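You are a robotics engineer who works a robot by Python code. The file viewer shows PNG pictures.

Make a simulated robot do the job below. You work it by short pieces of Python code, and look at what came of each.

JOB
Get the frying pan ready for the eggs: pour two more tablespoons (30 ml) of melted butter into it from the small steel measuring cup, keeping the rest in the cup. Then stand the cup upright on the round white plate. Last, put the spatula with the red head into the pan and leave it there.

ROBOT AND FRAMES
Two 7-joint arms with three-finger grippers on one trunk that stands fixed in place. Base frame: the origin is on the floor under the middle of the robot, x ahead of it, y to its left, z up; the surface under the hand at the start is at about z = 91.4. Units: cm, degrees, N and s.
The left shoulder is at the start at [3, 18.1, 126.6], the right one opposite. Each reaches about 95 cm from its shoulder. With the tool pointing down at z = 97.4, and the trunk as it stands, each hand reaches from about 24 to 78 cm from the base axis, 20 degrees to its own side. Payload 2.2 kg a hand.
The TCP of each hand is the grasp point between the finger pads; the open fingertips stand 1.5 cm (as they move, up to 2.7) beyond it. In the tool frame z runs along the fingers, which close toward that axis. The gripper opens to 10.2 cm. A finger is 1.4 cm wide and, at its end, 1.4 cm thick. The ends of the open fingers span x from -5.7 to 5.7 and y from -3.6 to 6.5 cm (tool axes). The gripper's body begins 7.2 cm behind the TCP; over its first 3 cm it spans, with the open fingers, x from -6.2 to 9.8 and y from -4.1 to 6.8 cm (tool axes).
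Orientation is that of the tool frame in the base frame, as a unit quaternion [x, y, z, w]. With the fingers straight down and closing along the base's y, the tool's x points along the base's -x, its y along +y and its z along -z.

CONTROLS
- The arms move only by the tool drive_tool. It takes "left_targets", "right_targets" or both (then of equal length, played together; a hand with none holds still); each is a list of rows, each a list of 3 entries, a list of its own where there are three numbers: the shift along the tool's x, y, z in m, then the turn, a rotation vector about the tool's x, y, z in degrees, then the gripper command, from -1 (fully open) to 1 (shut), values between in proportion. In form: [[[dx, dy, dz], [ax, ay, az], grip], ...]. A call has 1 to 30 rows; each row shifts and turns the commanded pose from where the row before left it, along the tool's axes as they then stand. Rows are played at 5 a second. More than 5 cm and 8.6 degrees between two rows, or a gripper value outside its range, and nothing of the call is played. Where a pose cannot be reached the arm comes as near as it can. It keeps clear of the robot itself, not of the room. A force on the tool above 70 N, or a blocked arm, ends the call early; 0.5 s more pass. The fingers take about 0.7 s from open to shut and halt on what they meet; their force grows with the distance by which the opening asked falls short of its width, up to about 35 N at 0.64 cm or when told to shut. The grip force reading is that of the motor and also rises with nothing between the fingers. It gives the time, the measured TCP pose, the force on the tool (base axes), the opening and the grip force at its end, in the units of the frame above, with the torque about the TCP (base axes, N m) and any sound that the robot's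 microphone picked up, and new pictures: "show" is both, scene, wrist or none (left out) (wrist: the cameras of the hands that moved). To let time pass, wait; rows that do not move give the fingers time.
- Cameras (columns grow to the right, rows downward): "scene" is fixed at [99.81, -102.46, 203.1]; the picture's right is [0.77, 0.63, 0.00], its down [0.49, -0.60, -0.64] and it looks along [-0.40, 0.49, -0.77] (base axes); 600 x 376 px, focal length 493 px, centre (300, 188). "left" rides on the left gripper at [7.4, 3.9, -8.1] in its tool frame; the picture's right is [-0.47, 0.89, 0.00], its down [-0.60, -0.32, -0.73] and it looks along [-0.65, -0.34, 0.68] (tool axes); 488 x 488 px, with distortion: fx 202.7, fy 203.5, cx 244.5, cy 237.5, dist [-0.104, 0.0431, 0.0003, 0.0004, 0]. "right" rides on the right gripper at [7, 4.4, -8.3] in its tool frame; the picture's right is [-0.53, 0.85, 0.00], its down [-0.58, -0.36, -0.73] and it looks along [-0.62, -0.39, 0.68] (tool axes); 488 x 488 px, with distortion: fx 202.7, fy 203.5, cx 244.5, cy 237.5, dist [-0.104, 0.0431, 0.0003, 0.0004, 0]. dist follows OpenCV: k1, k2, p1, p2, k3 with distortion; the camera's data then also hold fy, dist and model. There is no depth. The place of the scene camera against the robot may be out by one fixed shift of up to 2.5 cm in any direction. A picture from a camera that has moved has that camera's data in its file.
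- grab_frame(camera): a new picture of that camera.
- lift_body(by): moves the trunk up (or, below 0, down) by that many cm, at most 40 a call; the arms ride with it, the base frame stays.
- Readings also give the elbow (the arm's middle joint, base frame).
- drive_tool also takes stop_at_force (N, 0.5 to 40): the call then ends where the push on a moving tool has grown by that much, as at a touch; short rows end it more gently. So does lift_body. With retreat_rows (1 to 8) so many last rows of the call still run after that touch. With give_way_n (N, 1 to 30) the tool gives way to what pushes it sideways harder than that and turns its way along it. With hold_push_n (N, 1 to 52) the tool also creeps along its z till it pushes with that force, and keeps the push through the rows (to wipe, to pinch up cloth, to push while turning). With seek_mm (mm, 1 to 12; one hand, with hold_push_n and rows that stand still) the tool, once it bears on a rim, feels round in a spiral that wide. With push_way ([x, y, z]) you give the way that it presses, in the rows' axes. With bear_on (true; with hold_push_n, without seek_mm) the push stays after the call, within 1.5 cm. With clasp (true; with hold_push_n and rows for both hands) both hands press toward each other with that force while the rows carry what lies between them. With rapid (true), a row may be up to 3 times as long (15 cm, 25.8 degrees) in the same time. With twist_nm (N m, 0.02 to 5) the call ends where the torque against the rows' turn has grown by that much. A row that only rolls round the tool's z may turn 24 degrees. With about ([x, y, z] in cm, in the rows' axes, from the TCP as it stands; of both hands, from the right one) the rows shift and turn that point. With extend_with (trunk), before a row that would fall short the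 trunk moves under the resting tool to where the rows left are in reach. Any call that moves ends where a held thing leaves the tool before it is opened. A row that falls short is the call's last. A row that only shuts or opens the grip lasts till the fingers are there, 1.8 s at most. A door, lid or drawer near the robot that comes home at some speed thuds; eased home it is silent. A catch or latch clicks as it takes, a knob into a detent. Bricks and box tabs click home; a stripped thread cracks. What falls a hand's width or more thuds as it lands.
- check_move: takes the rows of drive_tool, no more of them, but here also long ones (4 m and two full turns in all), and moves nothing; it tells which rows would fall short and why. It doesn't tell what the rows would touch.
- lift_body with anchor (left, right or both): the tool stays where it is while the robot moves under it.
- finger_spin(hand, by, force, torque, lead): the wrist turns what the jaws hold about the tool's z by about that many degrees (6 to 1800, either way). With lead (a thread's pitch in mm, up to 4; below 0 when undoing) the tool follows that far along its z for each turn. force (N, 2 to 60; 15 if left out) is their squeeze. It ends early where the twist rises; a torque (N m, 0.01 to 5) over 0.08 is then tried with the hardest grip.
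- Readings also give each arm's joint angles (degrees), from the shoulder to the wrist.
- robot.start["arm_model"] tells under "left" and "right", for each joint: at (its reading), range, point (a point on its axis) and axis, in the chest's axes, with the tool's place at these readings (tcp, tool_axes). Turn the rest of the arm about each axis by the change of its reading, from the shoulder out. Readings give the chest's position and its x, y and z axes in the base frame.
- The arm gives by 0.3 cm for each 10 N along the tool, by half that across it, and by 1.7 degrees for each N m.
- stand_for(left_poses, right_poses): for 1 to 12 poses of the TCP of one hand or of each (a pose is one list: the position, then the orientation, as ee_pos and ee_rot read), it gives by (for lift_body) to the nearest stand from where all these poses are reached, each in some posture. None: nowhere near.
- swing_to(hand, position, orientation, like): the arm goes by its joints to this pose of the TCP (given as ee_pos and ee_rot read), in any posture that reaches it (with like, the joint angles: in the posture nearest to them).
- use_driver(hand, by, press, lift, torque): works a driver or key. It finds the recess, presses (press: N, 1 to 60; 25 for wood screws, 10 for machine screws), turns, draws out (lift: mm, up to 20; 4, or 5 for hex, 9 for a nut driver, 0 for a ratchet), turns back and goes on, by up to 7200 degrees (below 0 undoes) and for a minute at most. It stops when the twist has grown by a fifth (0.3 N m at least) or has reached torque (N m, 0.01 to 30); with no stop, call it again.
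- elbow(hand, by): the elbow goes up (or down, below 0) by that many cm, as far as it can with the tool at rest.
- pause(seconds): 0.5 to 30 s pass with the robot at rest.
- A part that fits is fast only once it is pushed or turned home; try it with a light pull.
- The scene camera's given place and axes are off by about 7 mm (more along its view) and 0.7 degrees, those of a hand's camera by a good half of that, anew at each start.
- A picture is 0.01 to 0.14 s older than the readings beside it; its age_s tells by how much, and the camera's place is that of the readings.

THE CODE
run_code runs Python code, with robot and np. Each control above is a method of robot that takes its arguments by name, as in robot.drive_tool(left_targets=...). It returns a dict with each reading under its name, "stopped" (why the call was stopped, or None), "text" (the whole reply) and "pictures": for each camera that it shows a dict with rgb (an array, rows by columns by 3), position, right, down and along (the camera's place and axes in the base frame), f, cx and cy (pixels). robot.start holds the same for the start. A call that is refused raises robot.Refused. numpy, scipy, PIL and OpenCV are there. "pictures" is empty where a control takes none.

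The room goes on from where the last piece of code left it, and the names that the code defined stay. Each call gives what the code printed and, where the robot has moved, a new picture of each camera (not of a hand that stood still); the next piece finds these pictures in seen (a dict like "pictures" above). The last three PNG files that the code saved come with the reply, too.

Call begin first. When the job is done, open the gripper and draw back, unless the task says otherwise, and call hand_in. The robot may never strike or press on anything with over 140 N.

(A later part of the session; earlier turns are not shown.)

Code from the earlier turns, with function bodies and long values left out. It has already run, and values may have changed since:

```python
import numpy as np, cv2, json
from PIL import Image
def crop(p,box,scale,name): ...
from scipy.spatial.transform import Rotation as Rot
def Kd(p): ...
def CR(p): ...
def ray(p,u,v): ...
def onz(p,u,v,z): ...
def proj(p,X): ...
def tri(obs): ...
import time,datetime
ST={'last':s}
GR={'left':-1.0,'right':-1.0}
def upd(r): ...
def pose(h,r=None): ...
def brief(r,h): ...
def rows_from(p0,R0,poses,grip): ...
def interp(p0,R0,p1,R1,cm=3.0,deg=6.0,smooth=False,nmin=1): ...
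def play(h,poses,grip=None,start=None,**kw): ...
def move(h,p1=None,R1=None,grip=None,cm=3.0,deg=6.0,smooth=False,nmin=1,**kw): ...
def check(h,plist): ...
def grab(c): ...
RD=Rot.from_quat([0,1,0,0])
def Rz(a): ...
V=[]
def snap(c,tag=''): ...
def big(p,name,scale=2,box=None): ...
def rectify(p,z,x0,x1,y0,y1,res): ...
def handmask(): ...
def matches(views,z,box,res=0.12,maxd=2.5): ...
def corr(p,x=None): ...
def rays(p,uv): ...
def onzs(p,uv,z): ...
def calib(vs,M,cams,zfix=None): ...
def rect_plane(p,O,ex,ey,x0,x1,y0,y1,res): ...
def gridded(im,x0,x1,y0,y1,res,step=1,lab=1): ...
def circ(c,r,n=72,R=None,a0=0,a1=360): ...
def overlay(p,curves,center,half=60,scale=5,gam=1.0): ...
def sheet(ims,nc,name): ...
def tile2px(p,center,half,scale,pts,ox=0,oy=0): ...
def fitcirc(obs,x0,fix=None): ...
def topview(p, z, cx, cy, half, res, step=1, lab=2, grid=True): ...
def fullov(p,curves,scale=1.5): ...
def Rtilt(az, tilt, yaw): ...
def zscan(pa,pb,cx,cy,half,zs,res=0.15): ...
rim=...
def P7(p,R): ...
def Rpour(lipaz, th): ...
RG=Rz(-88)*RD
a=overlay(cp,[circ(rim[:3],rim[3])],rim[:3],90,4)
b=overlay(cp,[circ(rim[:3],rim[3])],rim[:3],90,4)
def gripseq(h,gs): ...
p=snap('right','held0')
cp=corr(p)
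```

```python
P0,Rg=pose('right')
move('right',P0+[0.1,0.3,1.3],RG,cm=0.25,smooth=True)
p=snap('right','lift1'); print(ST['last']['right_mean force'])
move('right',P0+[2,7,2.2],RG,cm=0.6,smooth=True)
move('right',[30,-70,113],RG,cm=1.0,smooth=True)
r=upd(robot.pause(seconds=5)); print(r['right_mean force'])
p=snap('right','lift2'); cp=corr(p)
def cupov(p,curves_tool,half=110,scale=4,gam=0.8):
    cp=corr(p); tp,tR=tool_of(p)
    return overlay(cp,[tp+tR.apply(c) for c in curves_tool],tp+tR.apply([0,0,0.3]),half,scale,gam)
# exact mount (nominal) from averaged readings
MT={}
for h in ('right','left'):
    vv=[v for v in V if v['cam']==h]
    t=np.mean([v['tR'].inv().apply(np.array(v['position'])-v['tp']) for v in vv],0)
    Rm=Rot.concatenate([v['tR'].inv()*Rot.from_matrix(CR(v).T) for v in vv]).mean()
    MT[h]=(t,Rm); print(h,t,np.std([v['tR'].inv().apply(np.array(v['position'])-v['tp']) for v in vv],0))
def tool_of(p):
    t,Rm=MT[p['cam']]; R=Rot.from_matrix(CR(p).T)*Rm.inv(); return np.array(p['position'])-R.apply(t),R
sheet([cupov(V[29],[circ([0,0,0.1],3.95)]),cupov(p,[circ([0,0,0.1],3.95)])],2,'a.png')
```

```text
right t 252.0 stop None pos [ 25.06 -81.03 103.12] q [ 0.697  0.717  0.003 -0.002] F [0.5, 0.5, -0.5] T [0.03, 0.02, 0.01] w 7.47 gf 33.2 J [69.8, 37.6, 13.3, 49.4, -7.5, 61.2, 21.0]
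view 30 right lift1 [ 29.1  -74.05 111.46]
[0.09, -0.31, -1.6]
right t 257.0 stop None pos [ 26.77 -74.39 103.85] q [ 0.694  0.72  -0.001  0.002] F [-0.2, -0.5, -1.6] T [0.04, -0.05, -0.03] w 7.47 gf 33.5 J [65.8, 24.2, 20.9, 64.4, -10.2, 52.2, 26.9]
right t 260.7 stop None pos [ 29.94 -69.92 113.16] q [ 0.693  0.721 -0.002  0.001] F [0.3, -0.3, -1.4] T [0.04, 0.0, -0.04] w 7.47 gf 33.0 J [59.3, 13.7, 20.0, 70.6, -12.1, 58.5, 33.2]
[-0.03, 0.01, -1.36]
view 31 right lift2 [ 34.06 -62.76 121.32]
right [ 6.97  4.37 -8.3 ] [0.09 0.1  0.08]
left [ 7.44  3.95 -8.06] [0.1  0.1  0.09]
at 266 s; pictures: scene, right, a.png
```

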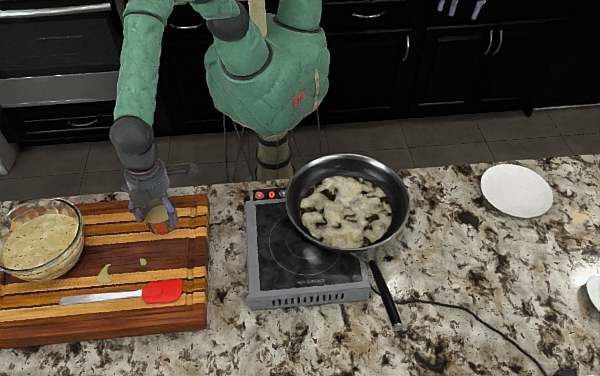

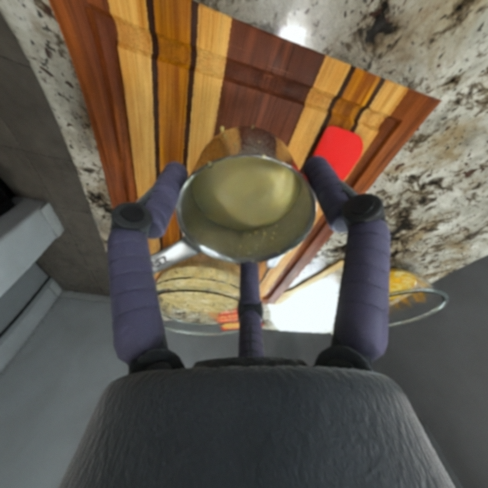

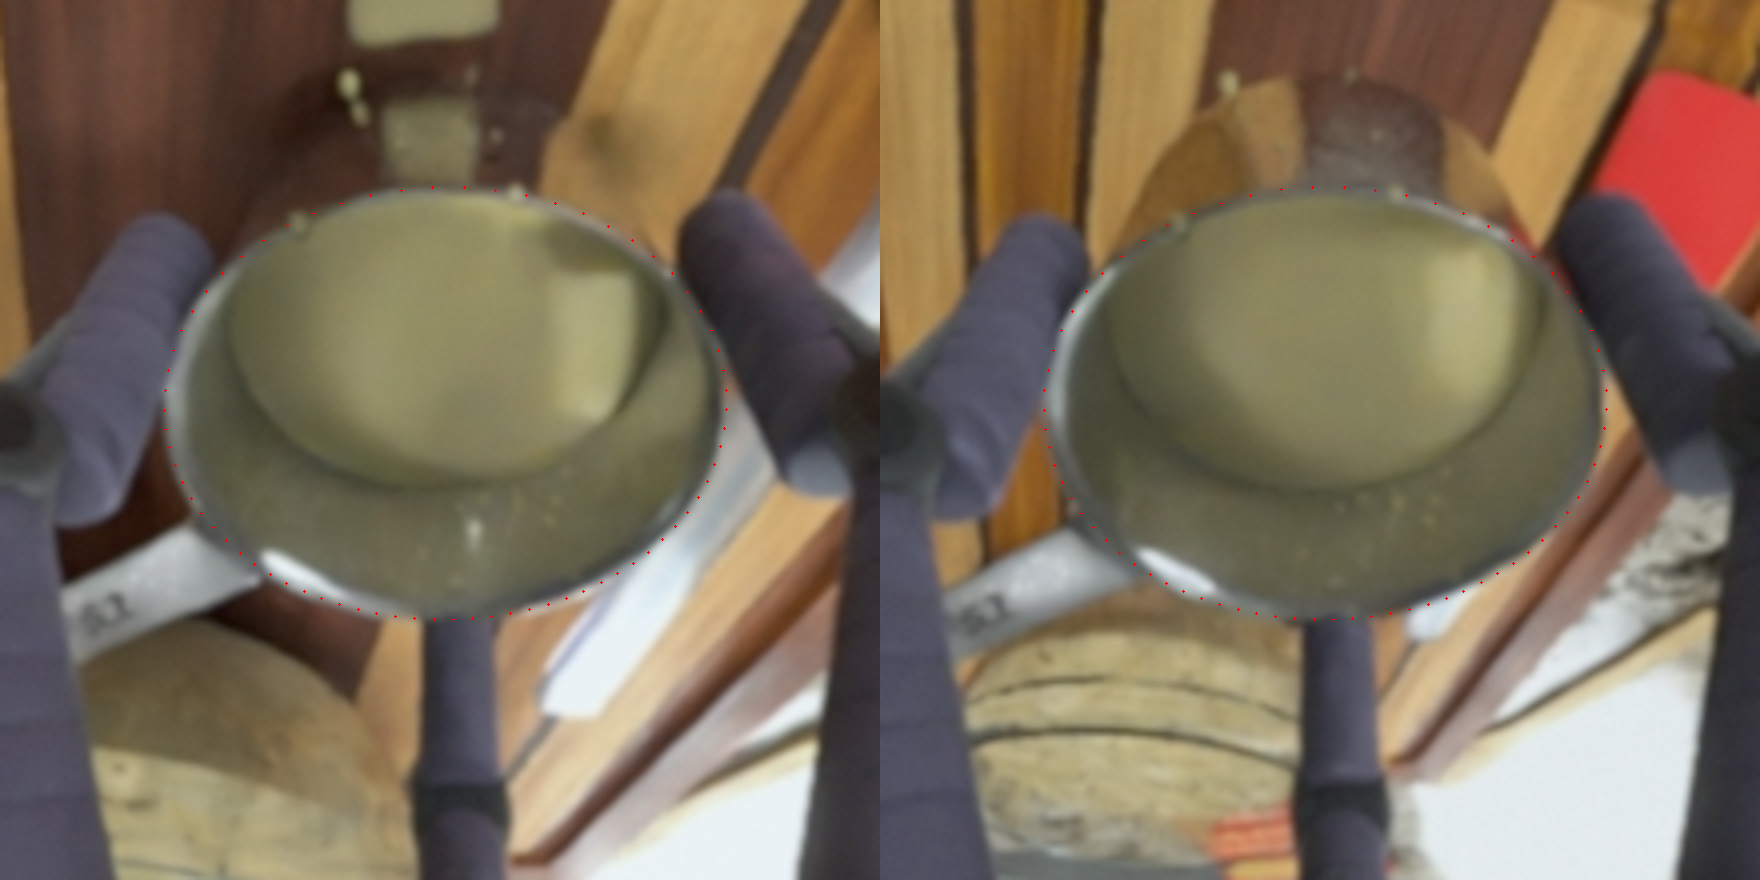

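```python
def smove(h,p1=None,R1=None,n=30,grip=None,**kw):
    p0,R0=pose(h); p1=p0 if p1 is None else np.array(p1,float); R1=R0 if R1 is None else R1
    rv=(R0.inv()*R1).as_rotvec(); ts=(1-np.cos(np.pi*np.arange(1,n+1)/n))/2
    r=play(h,[(p0+(p1-p0)*t,R0*Rot.from_rotvec(rv*t)) for t in ts],grip,**kw); brief(r,h); return r
smove('right',[44,-54,116],Rz(-20)*RD)
smove('right',[58,-36,116],Rpour(85,0))
r=upd(robot.pause(seconds=3))
p=snap('right','abovepan'); sheet([cupov(p,[circ([0,0,0.1],3.95)])],1,'a.png')
```

```text
right t 272.3 stop None pos [ 44.31 -54.08 116.06] q [ 0.178  0.984  0.002 -0.001] F [0.1, -0.6, -1.0] T [0.02, -0.04, 0.03] w 7.47 gf 33.8 J [35.8, 10.5, 21.5, 77.7, -18.6, 59.7, -7.3]
right t 279.4 stop None pos [ 57.73 -35.91 115.87] q [-0.464  0.886  0.    -0.002] F [-0.7, -0.2, -0.9] T [0.01, 0.0, -0.01] w 7.47 gf 33.4 J [12.8, 22.8, 19.4, 71.9, -22.2, 62.9, -58.4]
view 32 right abovepan [ 50.25 -39.23 124.29]
at 283 s; pictures: scene, right, a.png
```

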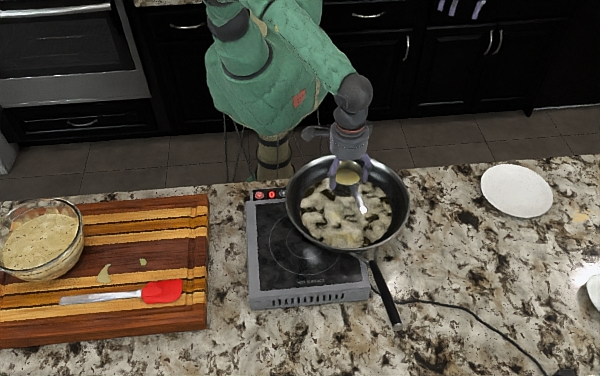

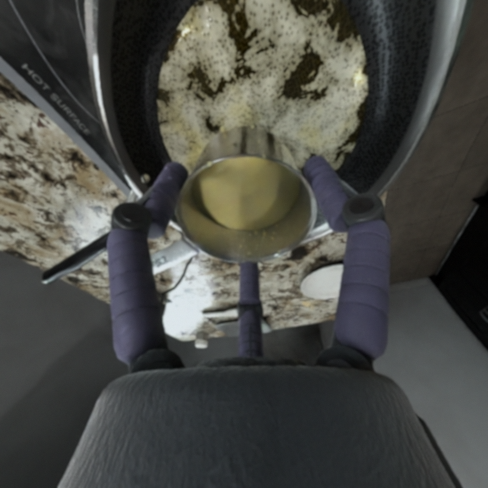

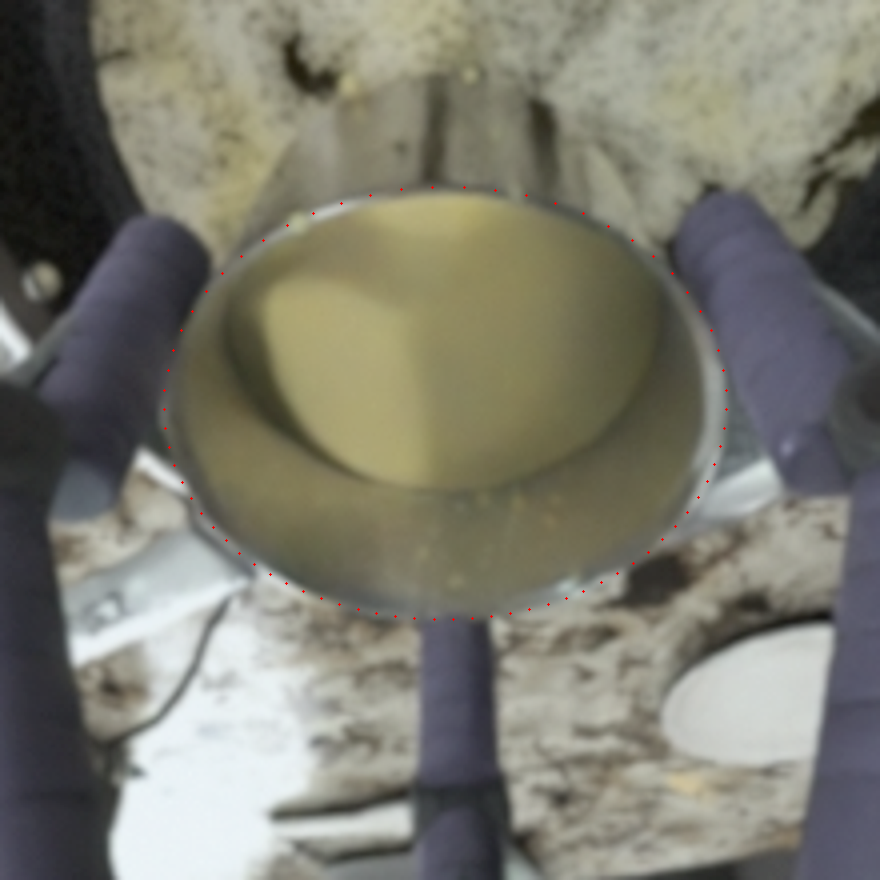

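```python
WL={}
def weigh(tag,n=6):
    fs=[];ls=[]
    for i in range(n):
        r=upd(robot.pause(seconds=30)); fs.append(r['right_mean force']); ls.append(r['left_mean force'])
    WL.setdefault(tag,[]).extend(fs); a=np.array(WL[tag])
    print(tag,'Fz',[f[2] for f in fs],'mean %.3f +- %.3f'%(a[:,2].mean(),0.025/np.sqrt(len(a))),'xy %.3f %.3f'%(a[:,0].mean(),a[:,1].mean()),'left z %.3f'%np.mean([l[2] for l in ls]),'t',r['t'])
def avsnap(c,tag,n=8):
    p=snap(c,tag); acc=[p['rgb'].astype(float)]
    for i in range(n-1):
        upd(robot.pause(seconds=0.5)); acc.append(np.asarray(grab(c)['rgb']).astype(float))
    p['f32']=np.mean(acc,0).astype(np.float32); p['rgb']=np.clip(p['f32']+0.5,0,255).astype(np.uint8); return p
A0=avsnap('right','base')
weigh('w0',8)
A0b=avsnap('right','base b')
def enh(im,lo=2,hi=98):
    a,b=np.percentile(im,[lo,hi]); return np.clip((im-a)/(b-a)*255,0,255).astype(np.uint8)
def cupcrop(p,s=6,box=(170,120,326,272)):
    f=p.get('f32',p['rgb'].astype(np.float32))[box[1]:box[3],box[0]:box[2]]; return cv2.resize(f,None,fx=s,fy=s,interpolation=cv2.INTER_CUBIC)
a,b=cupcrop(A0,4),cupcrop(A0b,4)
sheet([enh(a),enh(b),np.clip(128+6*(a-b),0,255).astype(np.uint8)],3,'a.png')
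```

```text
view 33 right base [ 50.25 -39.23 124.29]
w0 Fz [-1.37, -1.39, -1.39, -1.36, -1.37, -1.36, -1.39, -1.37] mean -1.375 +- 0.009 xy -0.001 -0.011 left z 0.014 t 527.1
view 34 right base b [ 50.25 -39.23 124.29]
at 531 s; pictures: scene, a.png
```

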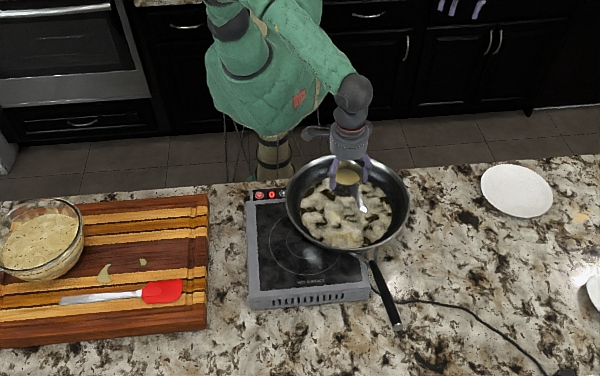

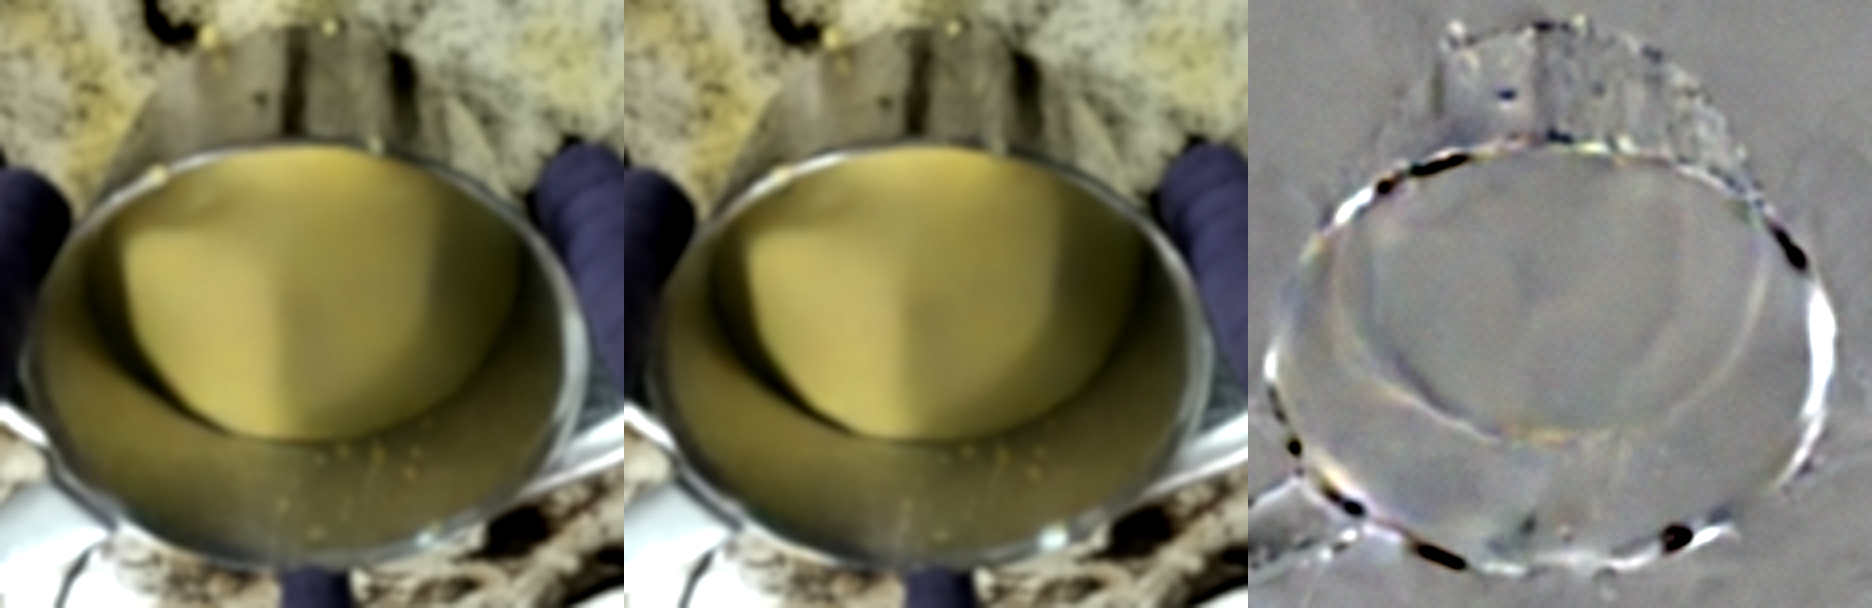

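```python
from scipy.ndimage import map_coordinates, gaussian_filter1d
def toolcam(p):
    t,Rm=MT[p['cam']]; q=dict(p); q['position']=t; M=Rm.as_matrix().T; q['right'],q['down'],q['along']=M; return corr(q)
def samp(p,tc,P):
    uv=proj(tc,P.reshape(-1,3)); f=p.get('f32',p['rgb'].astype(np.float32))
    return np.stack([map_coordinates(f[...,k],[uv[:,1],uv[:,0]],order=3,mode='nearest') for k in range(3)],-1).reshape(P.shape[:-1]+(3,))
def unwrap(p,c,rt,k,ph=(90,330),dd=(-0.5,5.5),dph=0.25,ds=0.01):
    PH,D=np.meshgrid(np.radians(np.arange(ph[0],ph[1],dph)),np.arange(dd[0],dd[1],ds)); r=rt-k*D
    return samp(p,toolcam(p),np.stack([c[0]+r*np.cos(PH),c[1]+r*np.sin(PH),c[2]+D],-1))
def polar(p,c,rr=(3.0,4.6),dph=0.3,ds=0.005):
    PH,r=np.meshgrid(np.radians(np.arange(0,360,dph)),np.arange(rr[0],rr[1],ds))
    return samp(p,toolcam(p),np.stack([c[0]+r*np.cos(PH),c[1]+r*np.sin(PH),c[2]+0*r],-1))
cT=np.array([0,0,0.1])
out=[]
for p in (A0b,V[31]):
    im=enh(polar(p,cT)).copy()
    for r in np.arange(3,4.6,0.2): 
        v=int((r-3)/0.005); im[v,::6]=(0,255,255); cv2.putText(im,'%.1f'%r,(2,v-2),0,0.4,(255,255,255),1)
    for a in range(0,360,30): im[::6,int(a/0.3)]=(0,255,255); cv2.putText(im,'%d'%a,(int(a/0.3)+2,12),0,0.4,(255,255,255),1)
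    out.append(im)
Image.fromarray(np.vstack(out)).save('a.png')
def showunwrap(p,c,rt,k):
    im=enh(unwrap(p,c,rt,k),2,92).copy()
    for d in np.arange(0,5.5,0.5):
        v=int((d+0.5)/0.01); im[v,::8]=(0,255,255); cv2.putText(im,'%.1f'%d,(2,v-2),0,0.4,(255,255,255),1)
    for a in range(90,330,30): im[::8,int((a-90)/0.25)]=(0,255,255); cv2.putText(im,'%d'%a,(int((a-90)/0.25)+2,12),0,0.4,(255,255,255),1)
    return im
Image.fromarray(np.vstack([showunwrap(A0b,cT,3.7,0.07),showunwrap(V[31],cT,3.7,0.07)])).save('b.png')
```

```text
at 531 s; pictures: a.png, b.png
```

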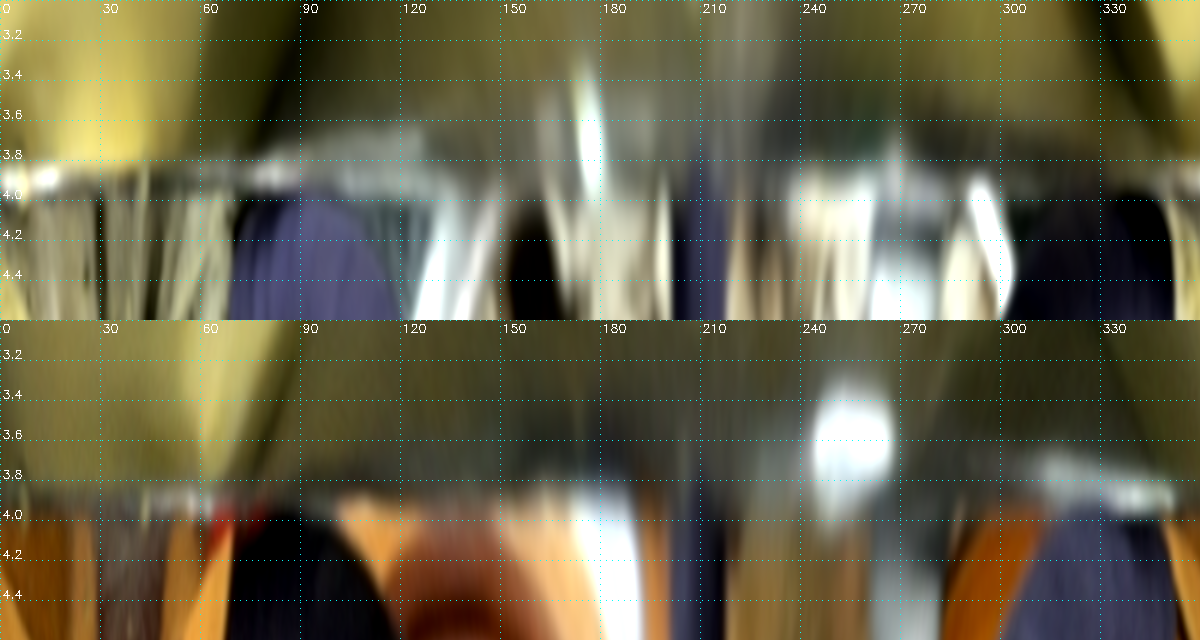

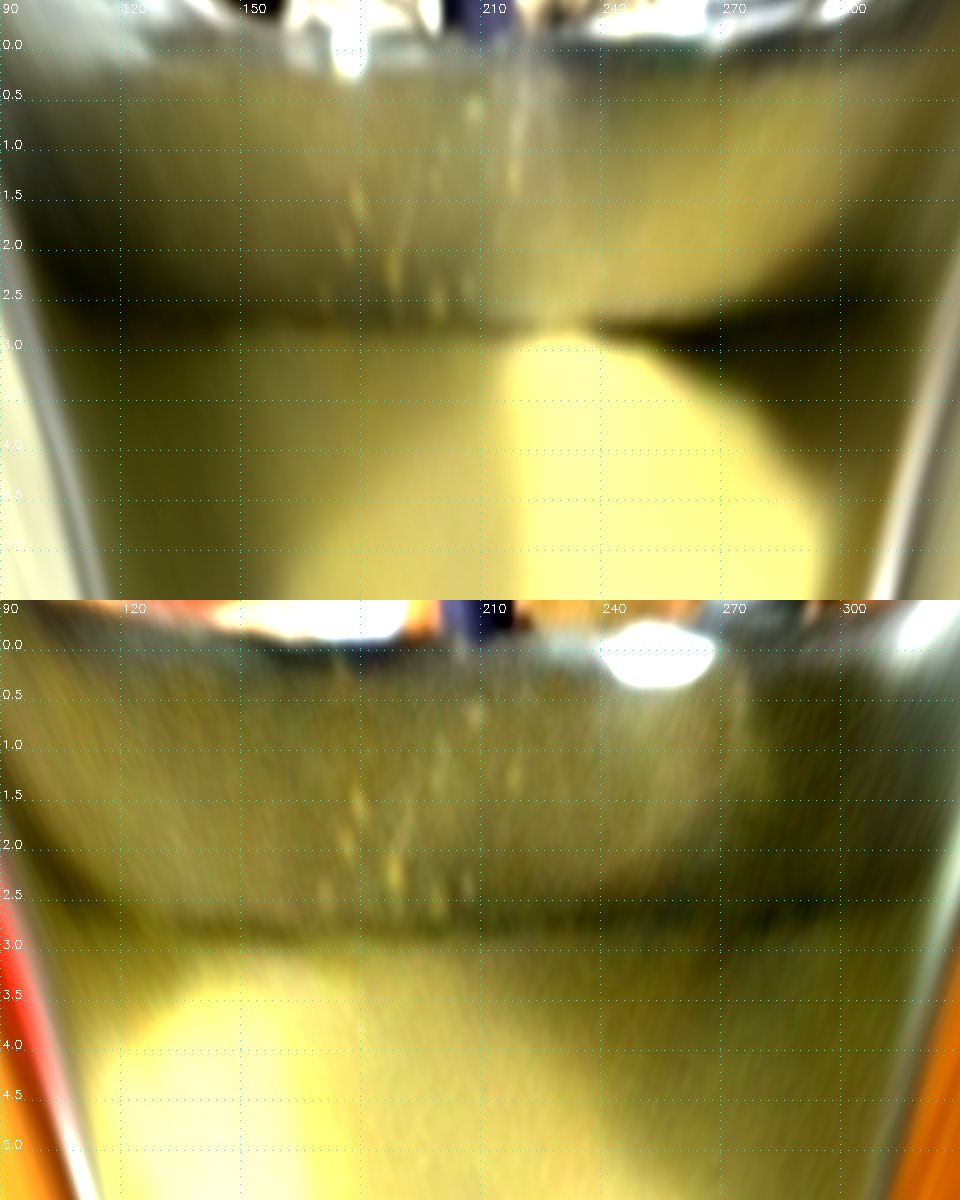

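```python
RLs=Rtilt(-80,70,-52)
check('left',[([52,5,124],RLs),([55,-21,118.5],RLs)])
smove('left',[52,5,124],RLs,n=20,grip=0.7)
smove('left',[55,-21,118.5],RLs,n=25)
pl=avsnap('left','side',5); big(pl,'a.png')
```

```text
every row is in reach
left t 535.5 stop None pos [ 51.89   5.01 123.96] q [ 0.358  0.74  -0.46   0.336] F [0.1, -0.1, -0.9] T [-0.02, 0.0, -0.03] w 1.33 gf 0.0 J [7.3, 18.9, 13.7, 106.2, 64.1, 57.8, -106.0]
left t 540.8 stop None pos [ 55.03 -21.   118.44] q [ 0.363  0.734 -0.465  0.338] F [-0.8, -0.6, -0.3] T [0.0, 0.04, 0.01] w 1.33 gf 0.1 J [-19.3, 40.6, 14.8, 93.8, 91.6, 41.3, -115.3]
view 35 left side [ 53.23 -10.72 113.11]
at 543 s; pictures: scene, left, a.png
```

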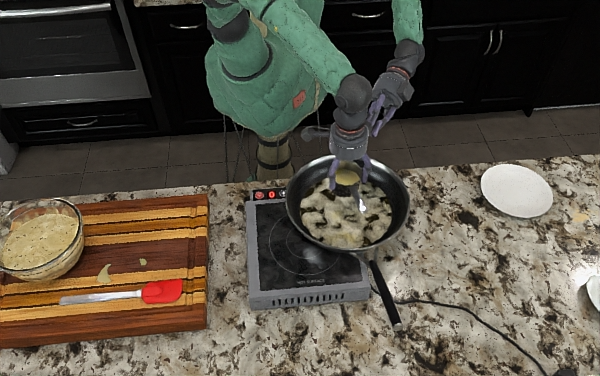

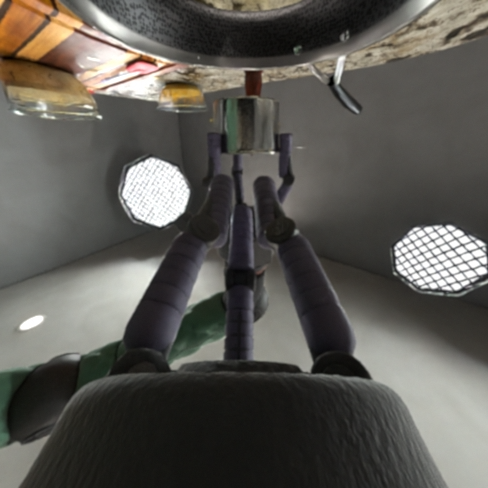

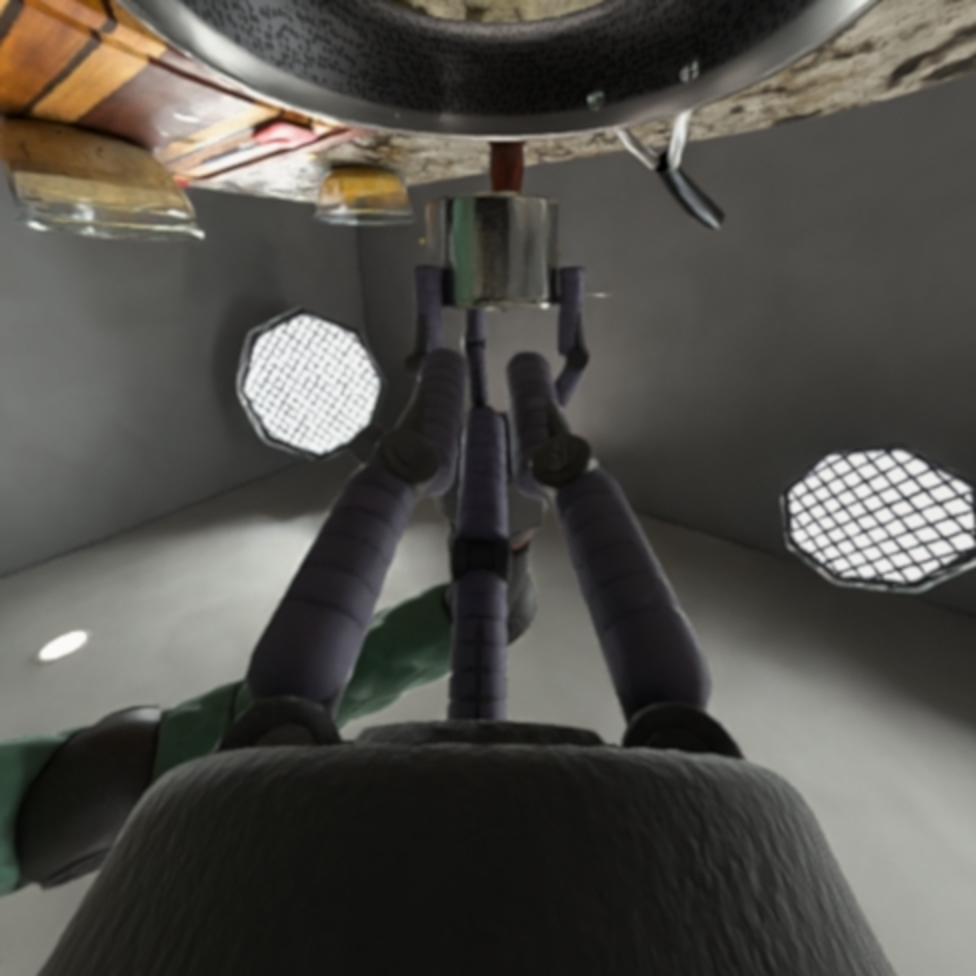

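```python
def sideview(p,O,half=(-6,10,-3,8),res=0.014,gam=0.7,lab=1):
    cp=corr(p); d=np.array(O)-cp['position']; d[2]=0; d/=np.linalg.norm(d); ex=np.cross(d,[0,0,1.])
    im=rect_plane(cp,np.array(O,float),ex,np.array([0,0,-1.]),*half,res); im=(255*(im/255.)**gam).astype(np.uint8)
    return gridded(im,*half,res,lab=lab)
tp,tR=tool_of(A0b); print(tp,pose('right')[0])
Image.fromarray(sideview(pl,tp,(-10,6,-3,8))).save('a.png')
```

```text
[ 57.8  -36.01 115.97] [ 57.87 -36.08 115.93]
at 543 s; pictures: a.png
```

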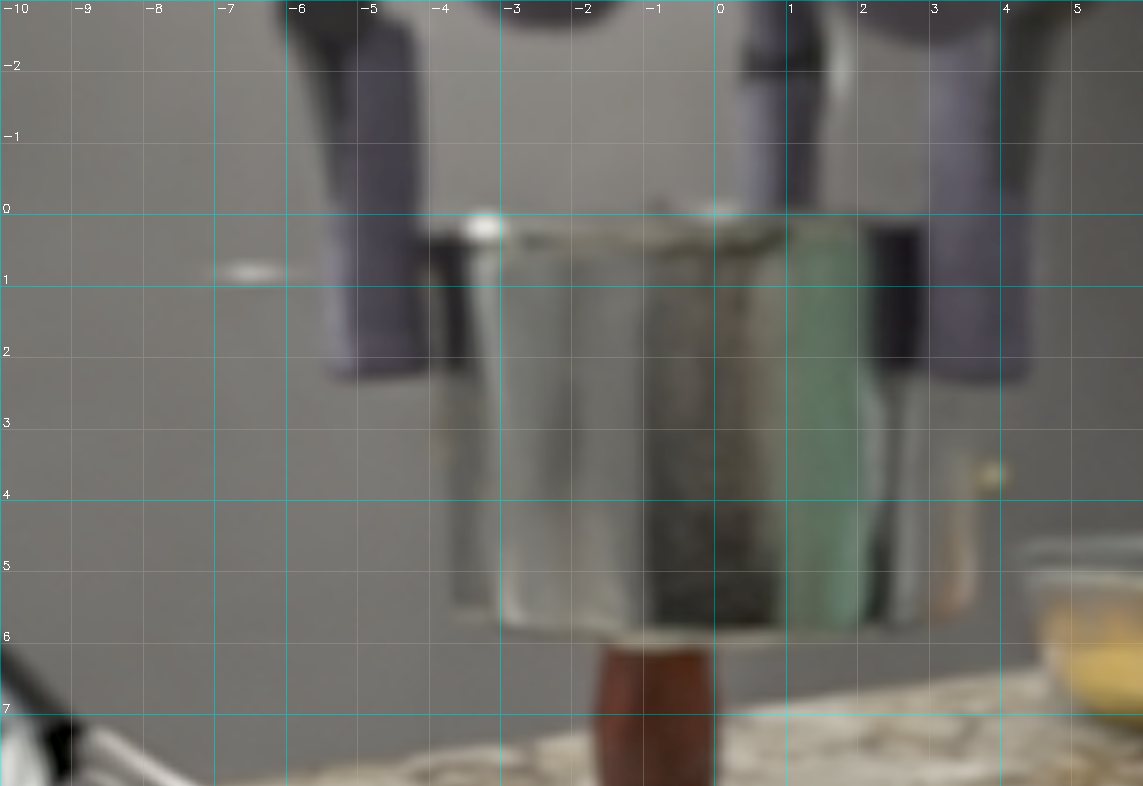

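```python
smove('left',[52,5,124],RLs,n=18)
smove('left',[50,22,128],Rtilt(-80,40,-52),n=18)
def vol(rt,rb,h,dlip,th,n=160):
    # liquid under a level plane; plane crosses the lip-side wall line (radius rt) at depth dlip; tilt th
    d=(np.arange(n)+.5)/n*h; r=rt+(rb-rt)*d/h
    if th<1e-6: return float((np.pi*r*r*np.clip((d+h/n/2-dlip)/(h/n),0,1)).sum()*h/n)
    x0=rt-(d-dlip)/np.tan(np.radians(th)); u=np.clip(x0/r,-1,1)
    return float((r*r*(np.arccos(u)-u*np.sqrt(1-u*u))).sum()*h/n)
for (rt,rb,h) in [(3.8,3.55,5.4),(3.7,3.4,5.3)]:
    print('cap',vol(rt,rb,h,0,0),'V0',[round(vol(rt,rb,h,f,0),1) for f in (2.6,2.8,3.0)])
    print([(t,round(vol(rt,rb,h,0,t),1)) for t in range(30,62,2)])
```

```text
left t 548.1 stop None pos [ 51.84   4.73 123.92] q [ 0.358  0.737 -0.466  0.334] F [0.5, 0.5, -1.0] T [0.02, 0.0, 0.0] w 1.33 gf 0.0 J [6.9, 19.7, 12.0, 107.1, 64.4, 58.2, -105.7]
left t 552.0 stop None pos [ 49.91  22.22 128.01] q [ 0.41   0.844 -0.278  0.205] F [0.6, 0.4, -0.2] T [0.01, 0.01, -0.01] w 1.33 gf 0.1 J [14.0, 11.8, 2.2, 100.5, 23.1, 65.2, -77.0]
cap 229.20588416547417 V0 [115.0, 106.5, 98.0]
[(30, 133.5), (32, 126.0), (34, 118.2), (36, 110.0), (38, 101.7), (40, 93.5), (42, 85.7), (44, 78.4), (46, 71.5), (48, 65.1), (50, 59.0), (52, 53.4), (54, 48.1), (56, 43.2), (58, 38.6), (60, 34.2)]
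cap 209.96205693930773 V0 [102.5, 94.6, 86.8]
[(30, 122.4), (32, 115.6), (34, 108.5), (36, 101.1), (38, 93.5), (40, 86.0), (42, 78.8), (44, 72.1), (46, 65.7), (48, 59.7), (50, 54.1), (52, 48.9), (54, 44.0), (56, 39.4), (58, 35.1), (60, 31.1)]
at 552 s; pictures: scene, left
```

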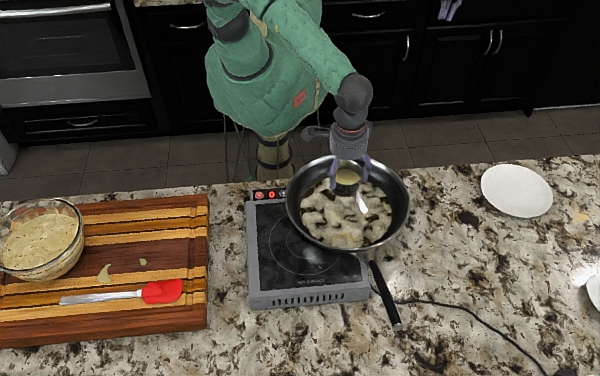

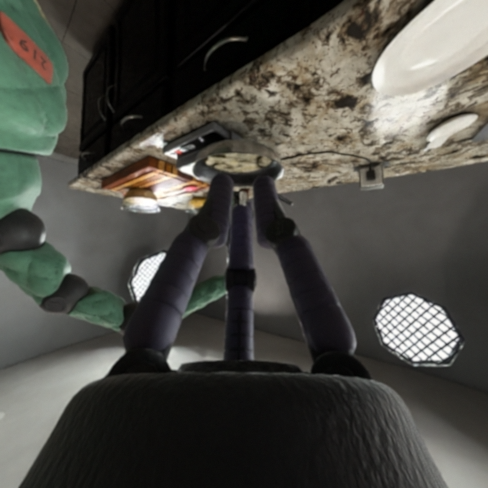

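```python
LIPAZ=85
LT=np.array([3.85*np.cos(np.radians(150)),3.85*np.sin(np.radians(150)),0.25])
def pourpose(th,lz=105.5):
    R=Rpour(LIPAZ,th); return np.array([57.9,-33.5,lz])-R.apply(LT),R
def tiltof(R):
    g=R.inv().apply([0,0,-1.]); return np.degrees(np.arccos(g[2])),np.degrees(np.arctan2(g[1],g[0]))
def liqedge(R,dlip,rt=3.75,k=0.05,z0=0.25,n=90):
    g=R.inv().apply([0,0,-1.]); gh=g[:2]/max(np.linalg.norm(g[:2]),1e-9)
    P0=np.r_[gh*(rt-k*dlip),z0+dlip]; c=g@P0; a=np.linspace(0,2*np.pi,n,endpoint=False); u=g[0]*np.cos(a)+g[1]*np.sin(a)
    d=(c-rt*u-g[2]*z0)/(g[2]-k*u); r=rt-k*d; ok=(d<5.4)&(d>-0.05)
    return np.stack([r*np.cos(a),r*np.sin(a),z0+d],1)[ok]
def look(tag,n=3):
    p=avsnap('right',tag,n); print('   tilt (reading)',np.round(tiltof(p['tR']),2),'(camera)',np.round(tiltof(tool_of(p)[1]),2)); return p
def show(ps,name='a.png',s=4,box=(160,110,360,290),nc=3):
    sheet([enh(cupcrop(p,s,box),1,96) for p in ps],min(nc,len(ps)),name)
ps=[]
smove('right',*pourpose(15,109),n=25); ps.append(look('t15'))
smove('right',*pourpose(28,106.5),n=25); ps.append(look('t28'))
smove('right',*pourpose(32,105.7),n=15); ps.append(look('t32'))
show(ps,s=3)
```

```text
right t 557.4 stop None pos [ 57.5  -37.21 110.35] q [-0.458  0.88  -0.108 -0.069] F [0.0, 1.0, -1.0] T [0.0, 0.05, -0.03] w 7.48 gf 33.1 J [10.6, 24.7, 24.7, 73.8, -41.3, 58.5, -42.6]
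view 36 right t15 [ 49.95 -38.11 119.39]
   tilt (reading) [ 14.72 150.07] (camera) [ 14.75 150.06]
right t 564.1 stop None pos [ 57.48 -36.69 108.48] q [-0.447  0.861 -0.206 -0.129] F [0.4, 0.5, -1.1] T [0.02, 0.0, 0.0] w 7.48 gf 33.2 J [6.6, 27.1, 28.7, 73.4, -56.9, 62.5, -27.8]
view 37 right t28 [ 50.21 -35.45 117.56]
   tilt (reading) [ 28.07 149.29] (camera) [ 28.16 149.41]
right t 569.6 stop None pos [ 57.79 -36.52 107.93] q [-0.444  0.853 -0.231 -0.149] F [0.3, 0.8, -1.4] T [0.02, 0.02, -0.05] w 7.48 gf 32.8 J [5.7, 29.1, 29.2, 72.2, -60.2, 64.9, -25.0]
view 38 right t32 [ 50.61 -34.8  117.02]
   tilt (reading) [ 31.91 150.32] (camera) [ 31.88 150.53]
at 573 s; pictures: scene, right, a.png
```

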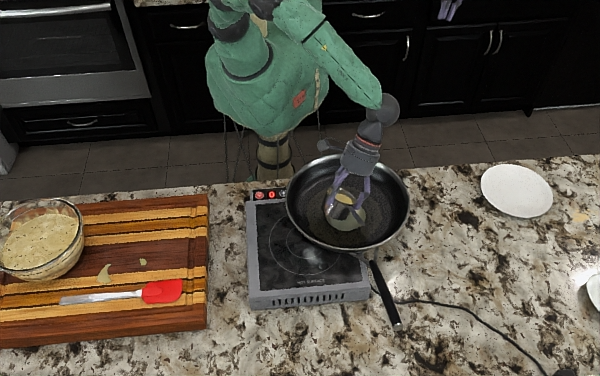

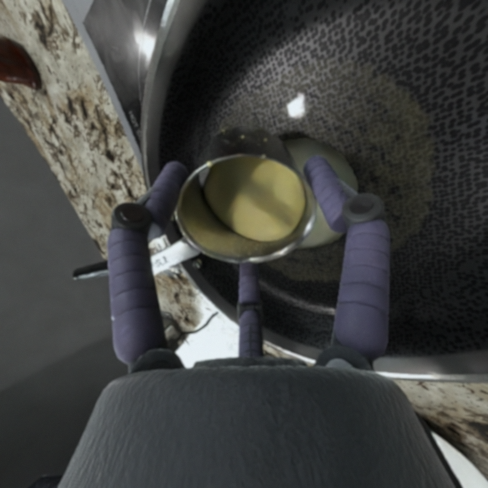

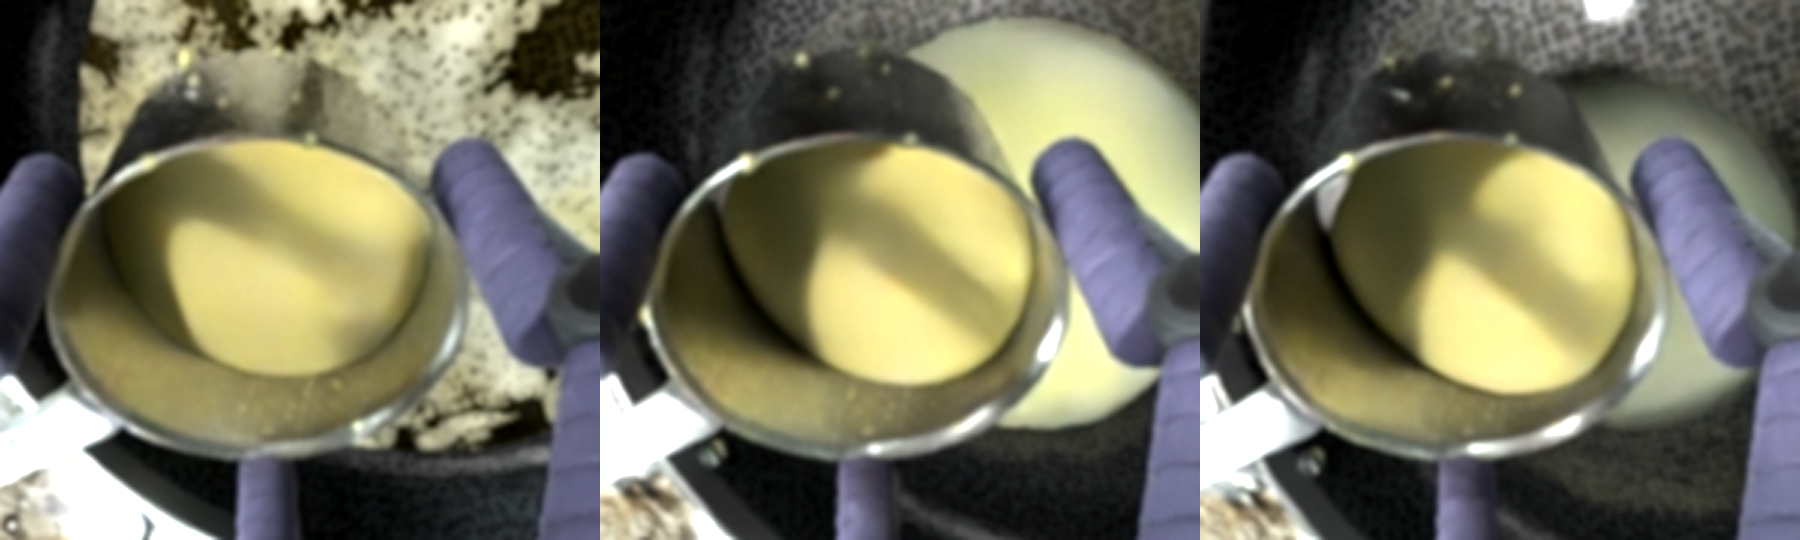

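```python
t0=time.time()
weigh('t32',2); print(time.time()-t0)
p=look('t32b'); big(p,'a.png',2); sc=snap('scene'); big(sc,'b.png',6,(270,130,430,270))
```

```text
t32 Fz [-1.38, -1.36] mean -1.370 +- 0.018 xy -0.020 -0.050 left z -0.005 t 632.7
98.59109687805176
view 39 right t32b [ 50.61 -34.8  117.02]
   tilt (reading) [ 31.91 150.32] (camera) [ 31.88 150.53]
view 40 scene  [  99.81 -102.46  203.1 ]
at 635 s; pictures: scene, a.png, b.png
```

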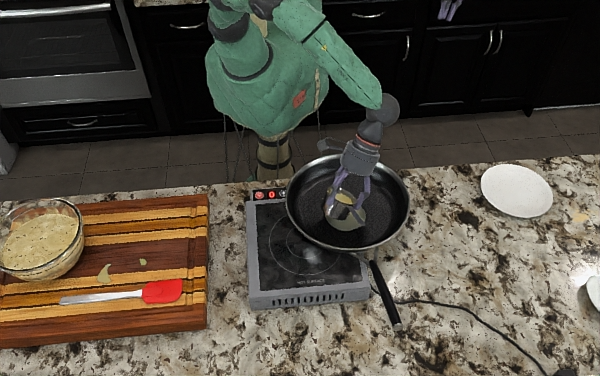

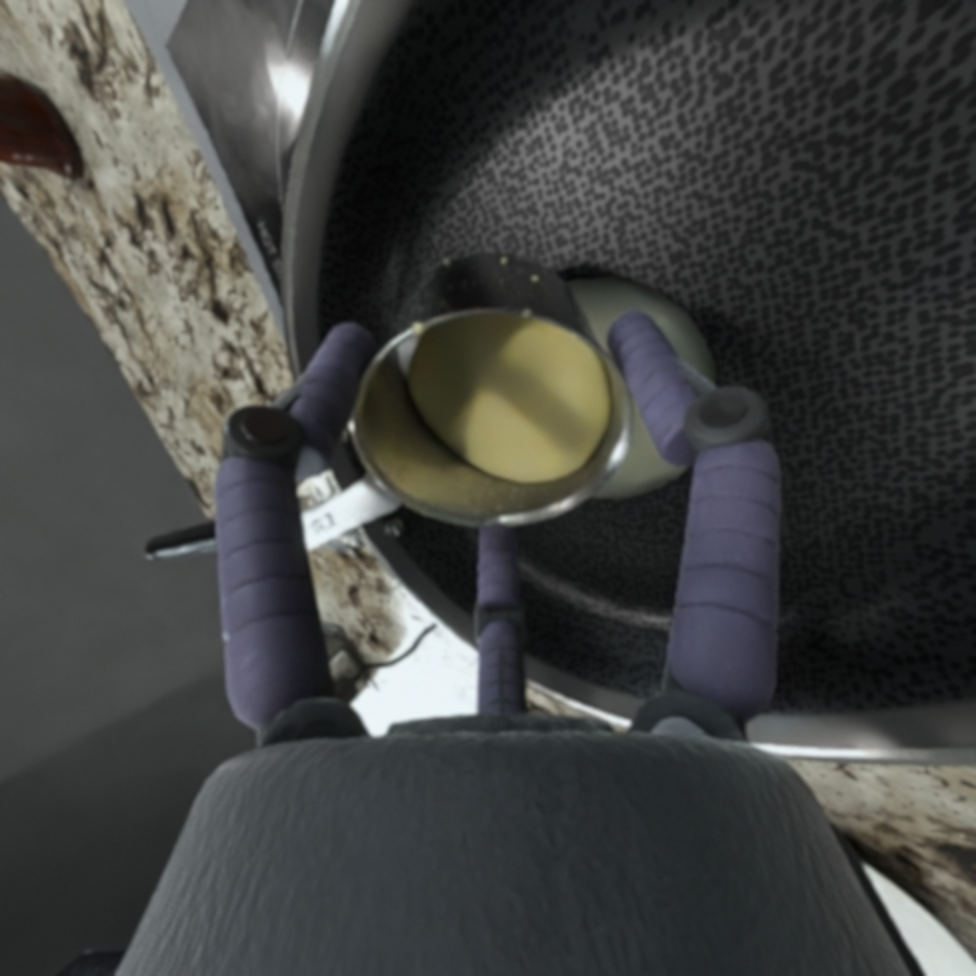

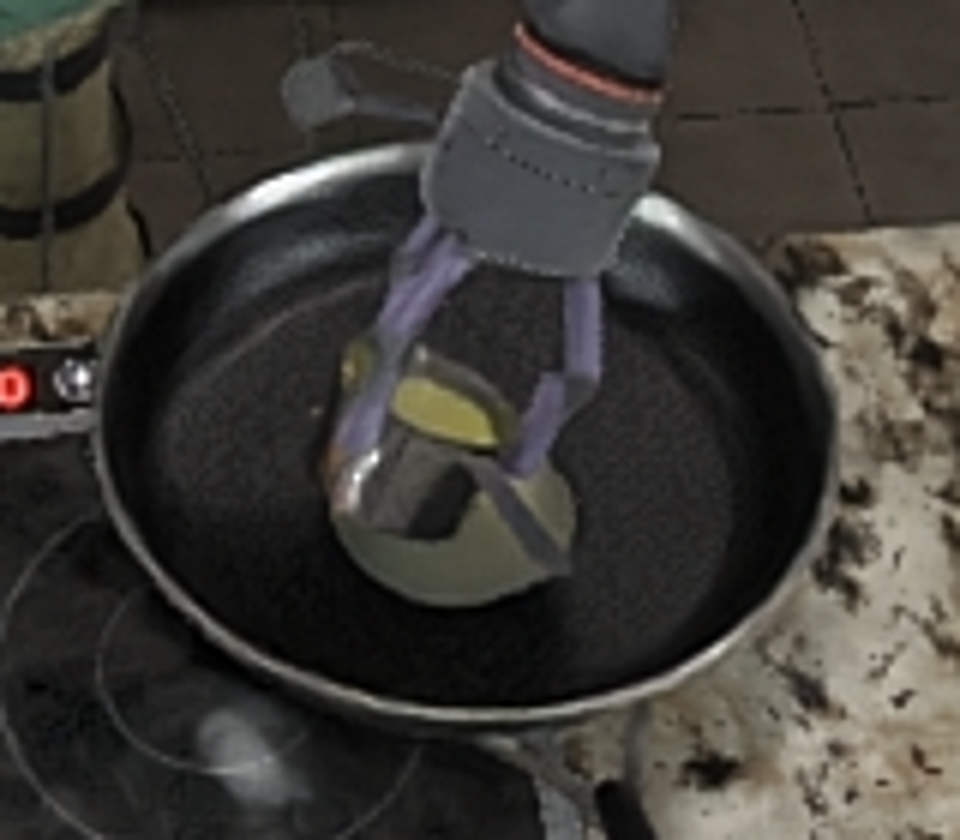

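```python
def unwrap2(p,c=(0,0,0.25),rt=3.7,k=0.04,ph=(60,330),dd=(-0.4,5.6),dph=0.3,ds=0.015,dl=None):
    im=enh(unwrap(p,np.array(c),rt,k,ph,dd,dph,ds),2,90).copy()
    for d in np.arange(0,5.6,0.5):
        v=int((d-dd[0])/ds); im[v,::8]=(0,255,255); cv2.putText(im,'%.1f'%d,(2,v-2),0,0.4,(255,255,255),1)
    for a in range(ph[0],ph[1],30): im[::8,int((a-ph[0])/dph)]=(0,255,255); cv2.putText(im,'%d'%a,(int((a-ph[0])/dph)+2,12),0,0.4,(255,255,255),1)
    if dl is not None:
        R=tool_of(p)[1]; th,_=tiltof(R)
        # plane through the axis at depth dl
        g=R.inv().apply([0,0,-1.]); a=np.radians(np.arange(ph[0],ph[1],3)); u=g[0]*np.cos(a)+g[1]*np.sin(a)
        d=(g[2]*dl-rt*u)/(g[2]-k*u)
        for aa,d_ in zip(np.degrees(a),d): cv2.circle(im,(int((aa-ph[0])/dph),int((d_-dd[0])/ds)),1,(255,0,0),-1)
    return im
sheet([unwrap2(V[i],dl=2.8) for i in (34,36,37,39)],2,'a.png')
```

```text
at 635 s; pictures: a.png
```

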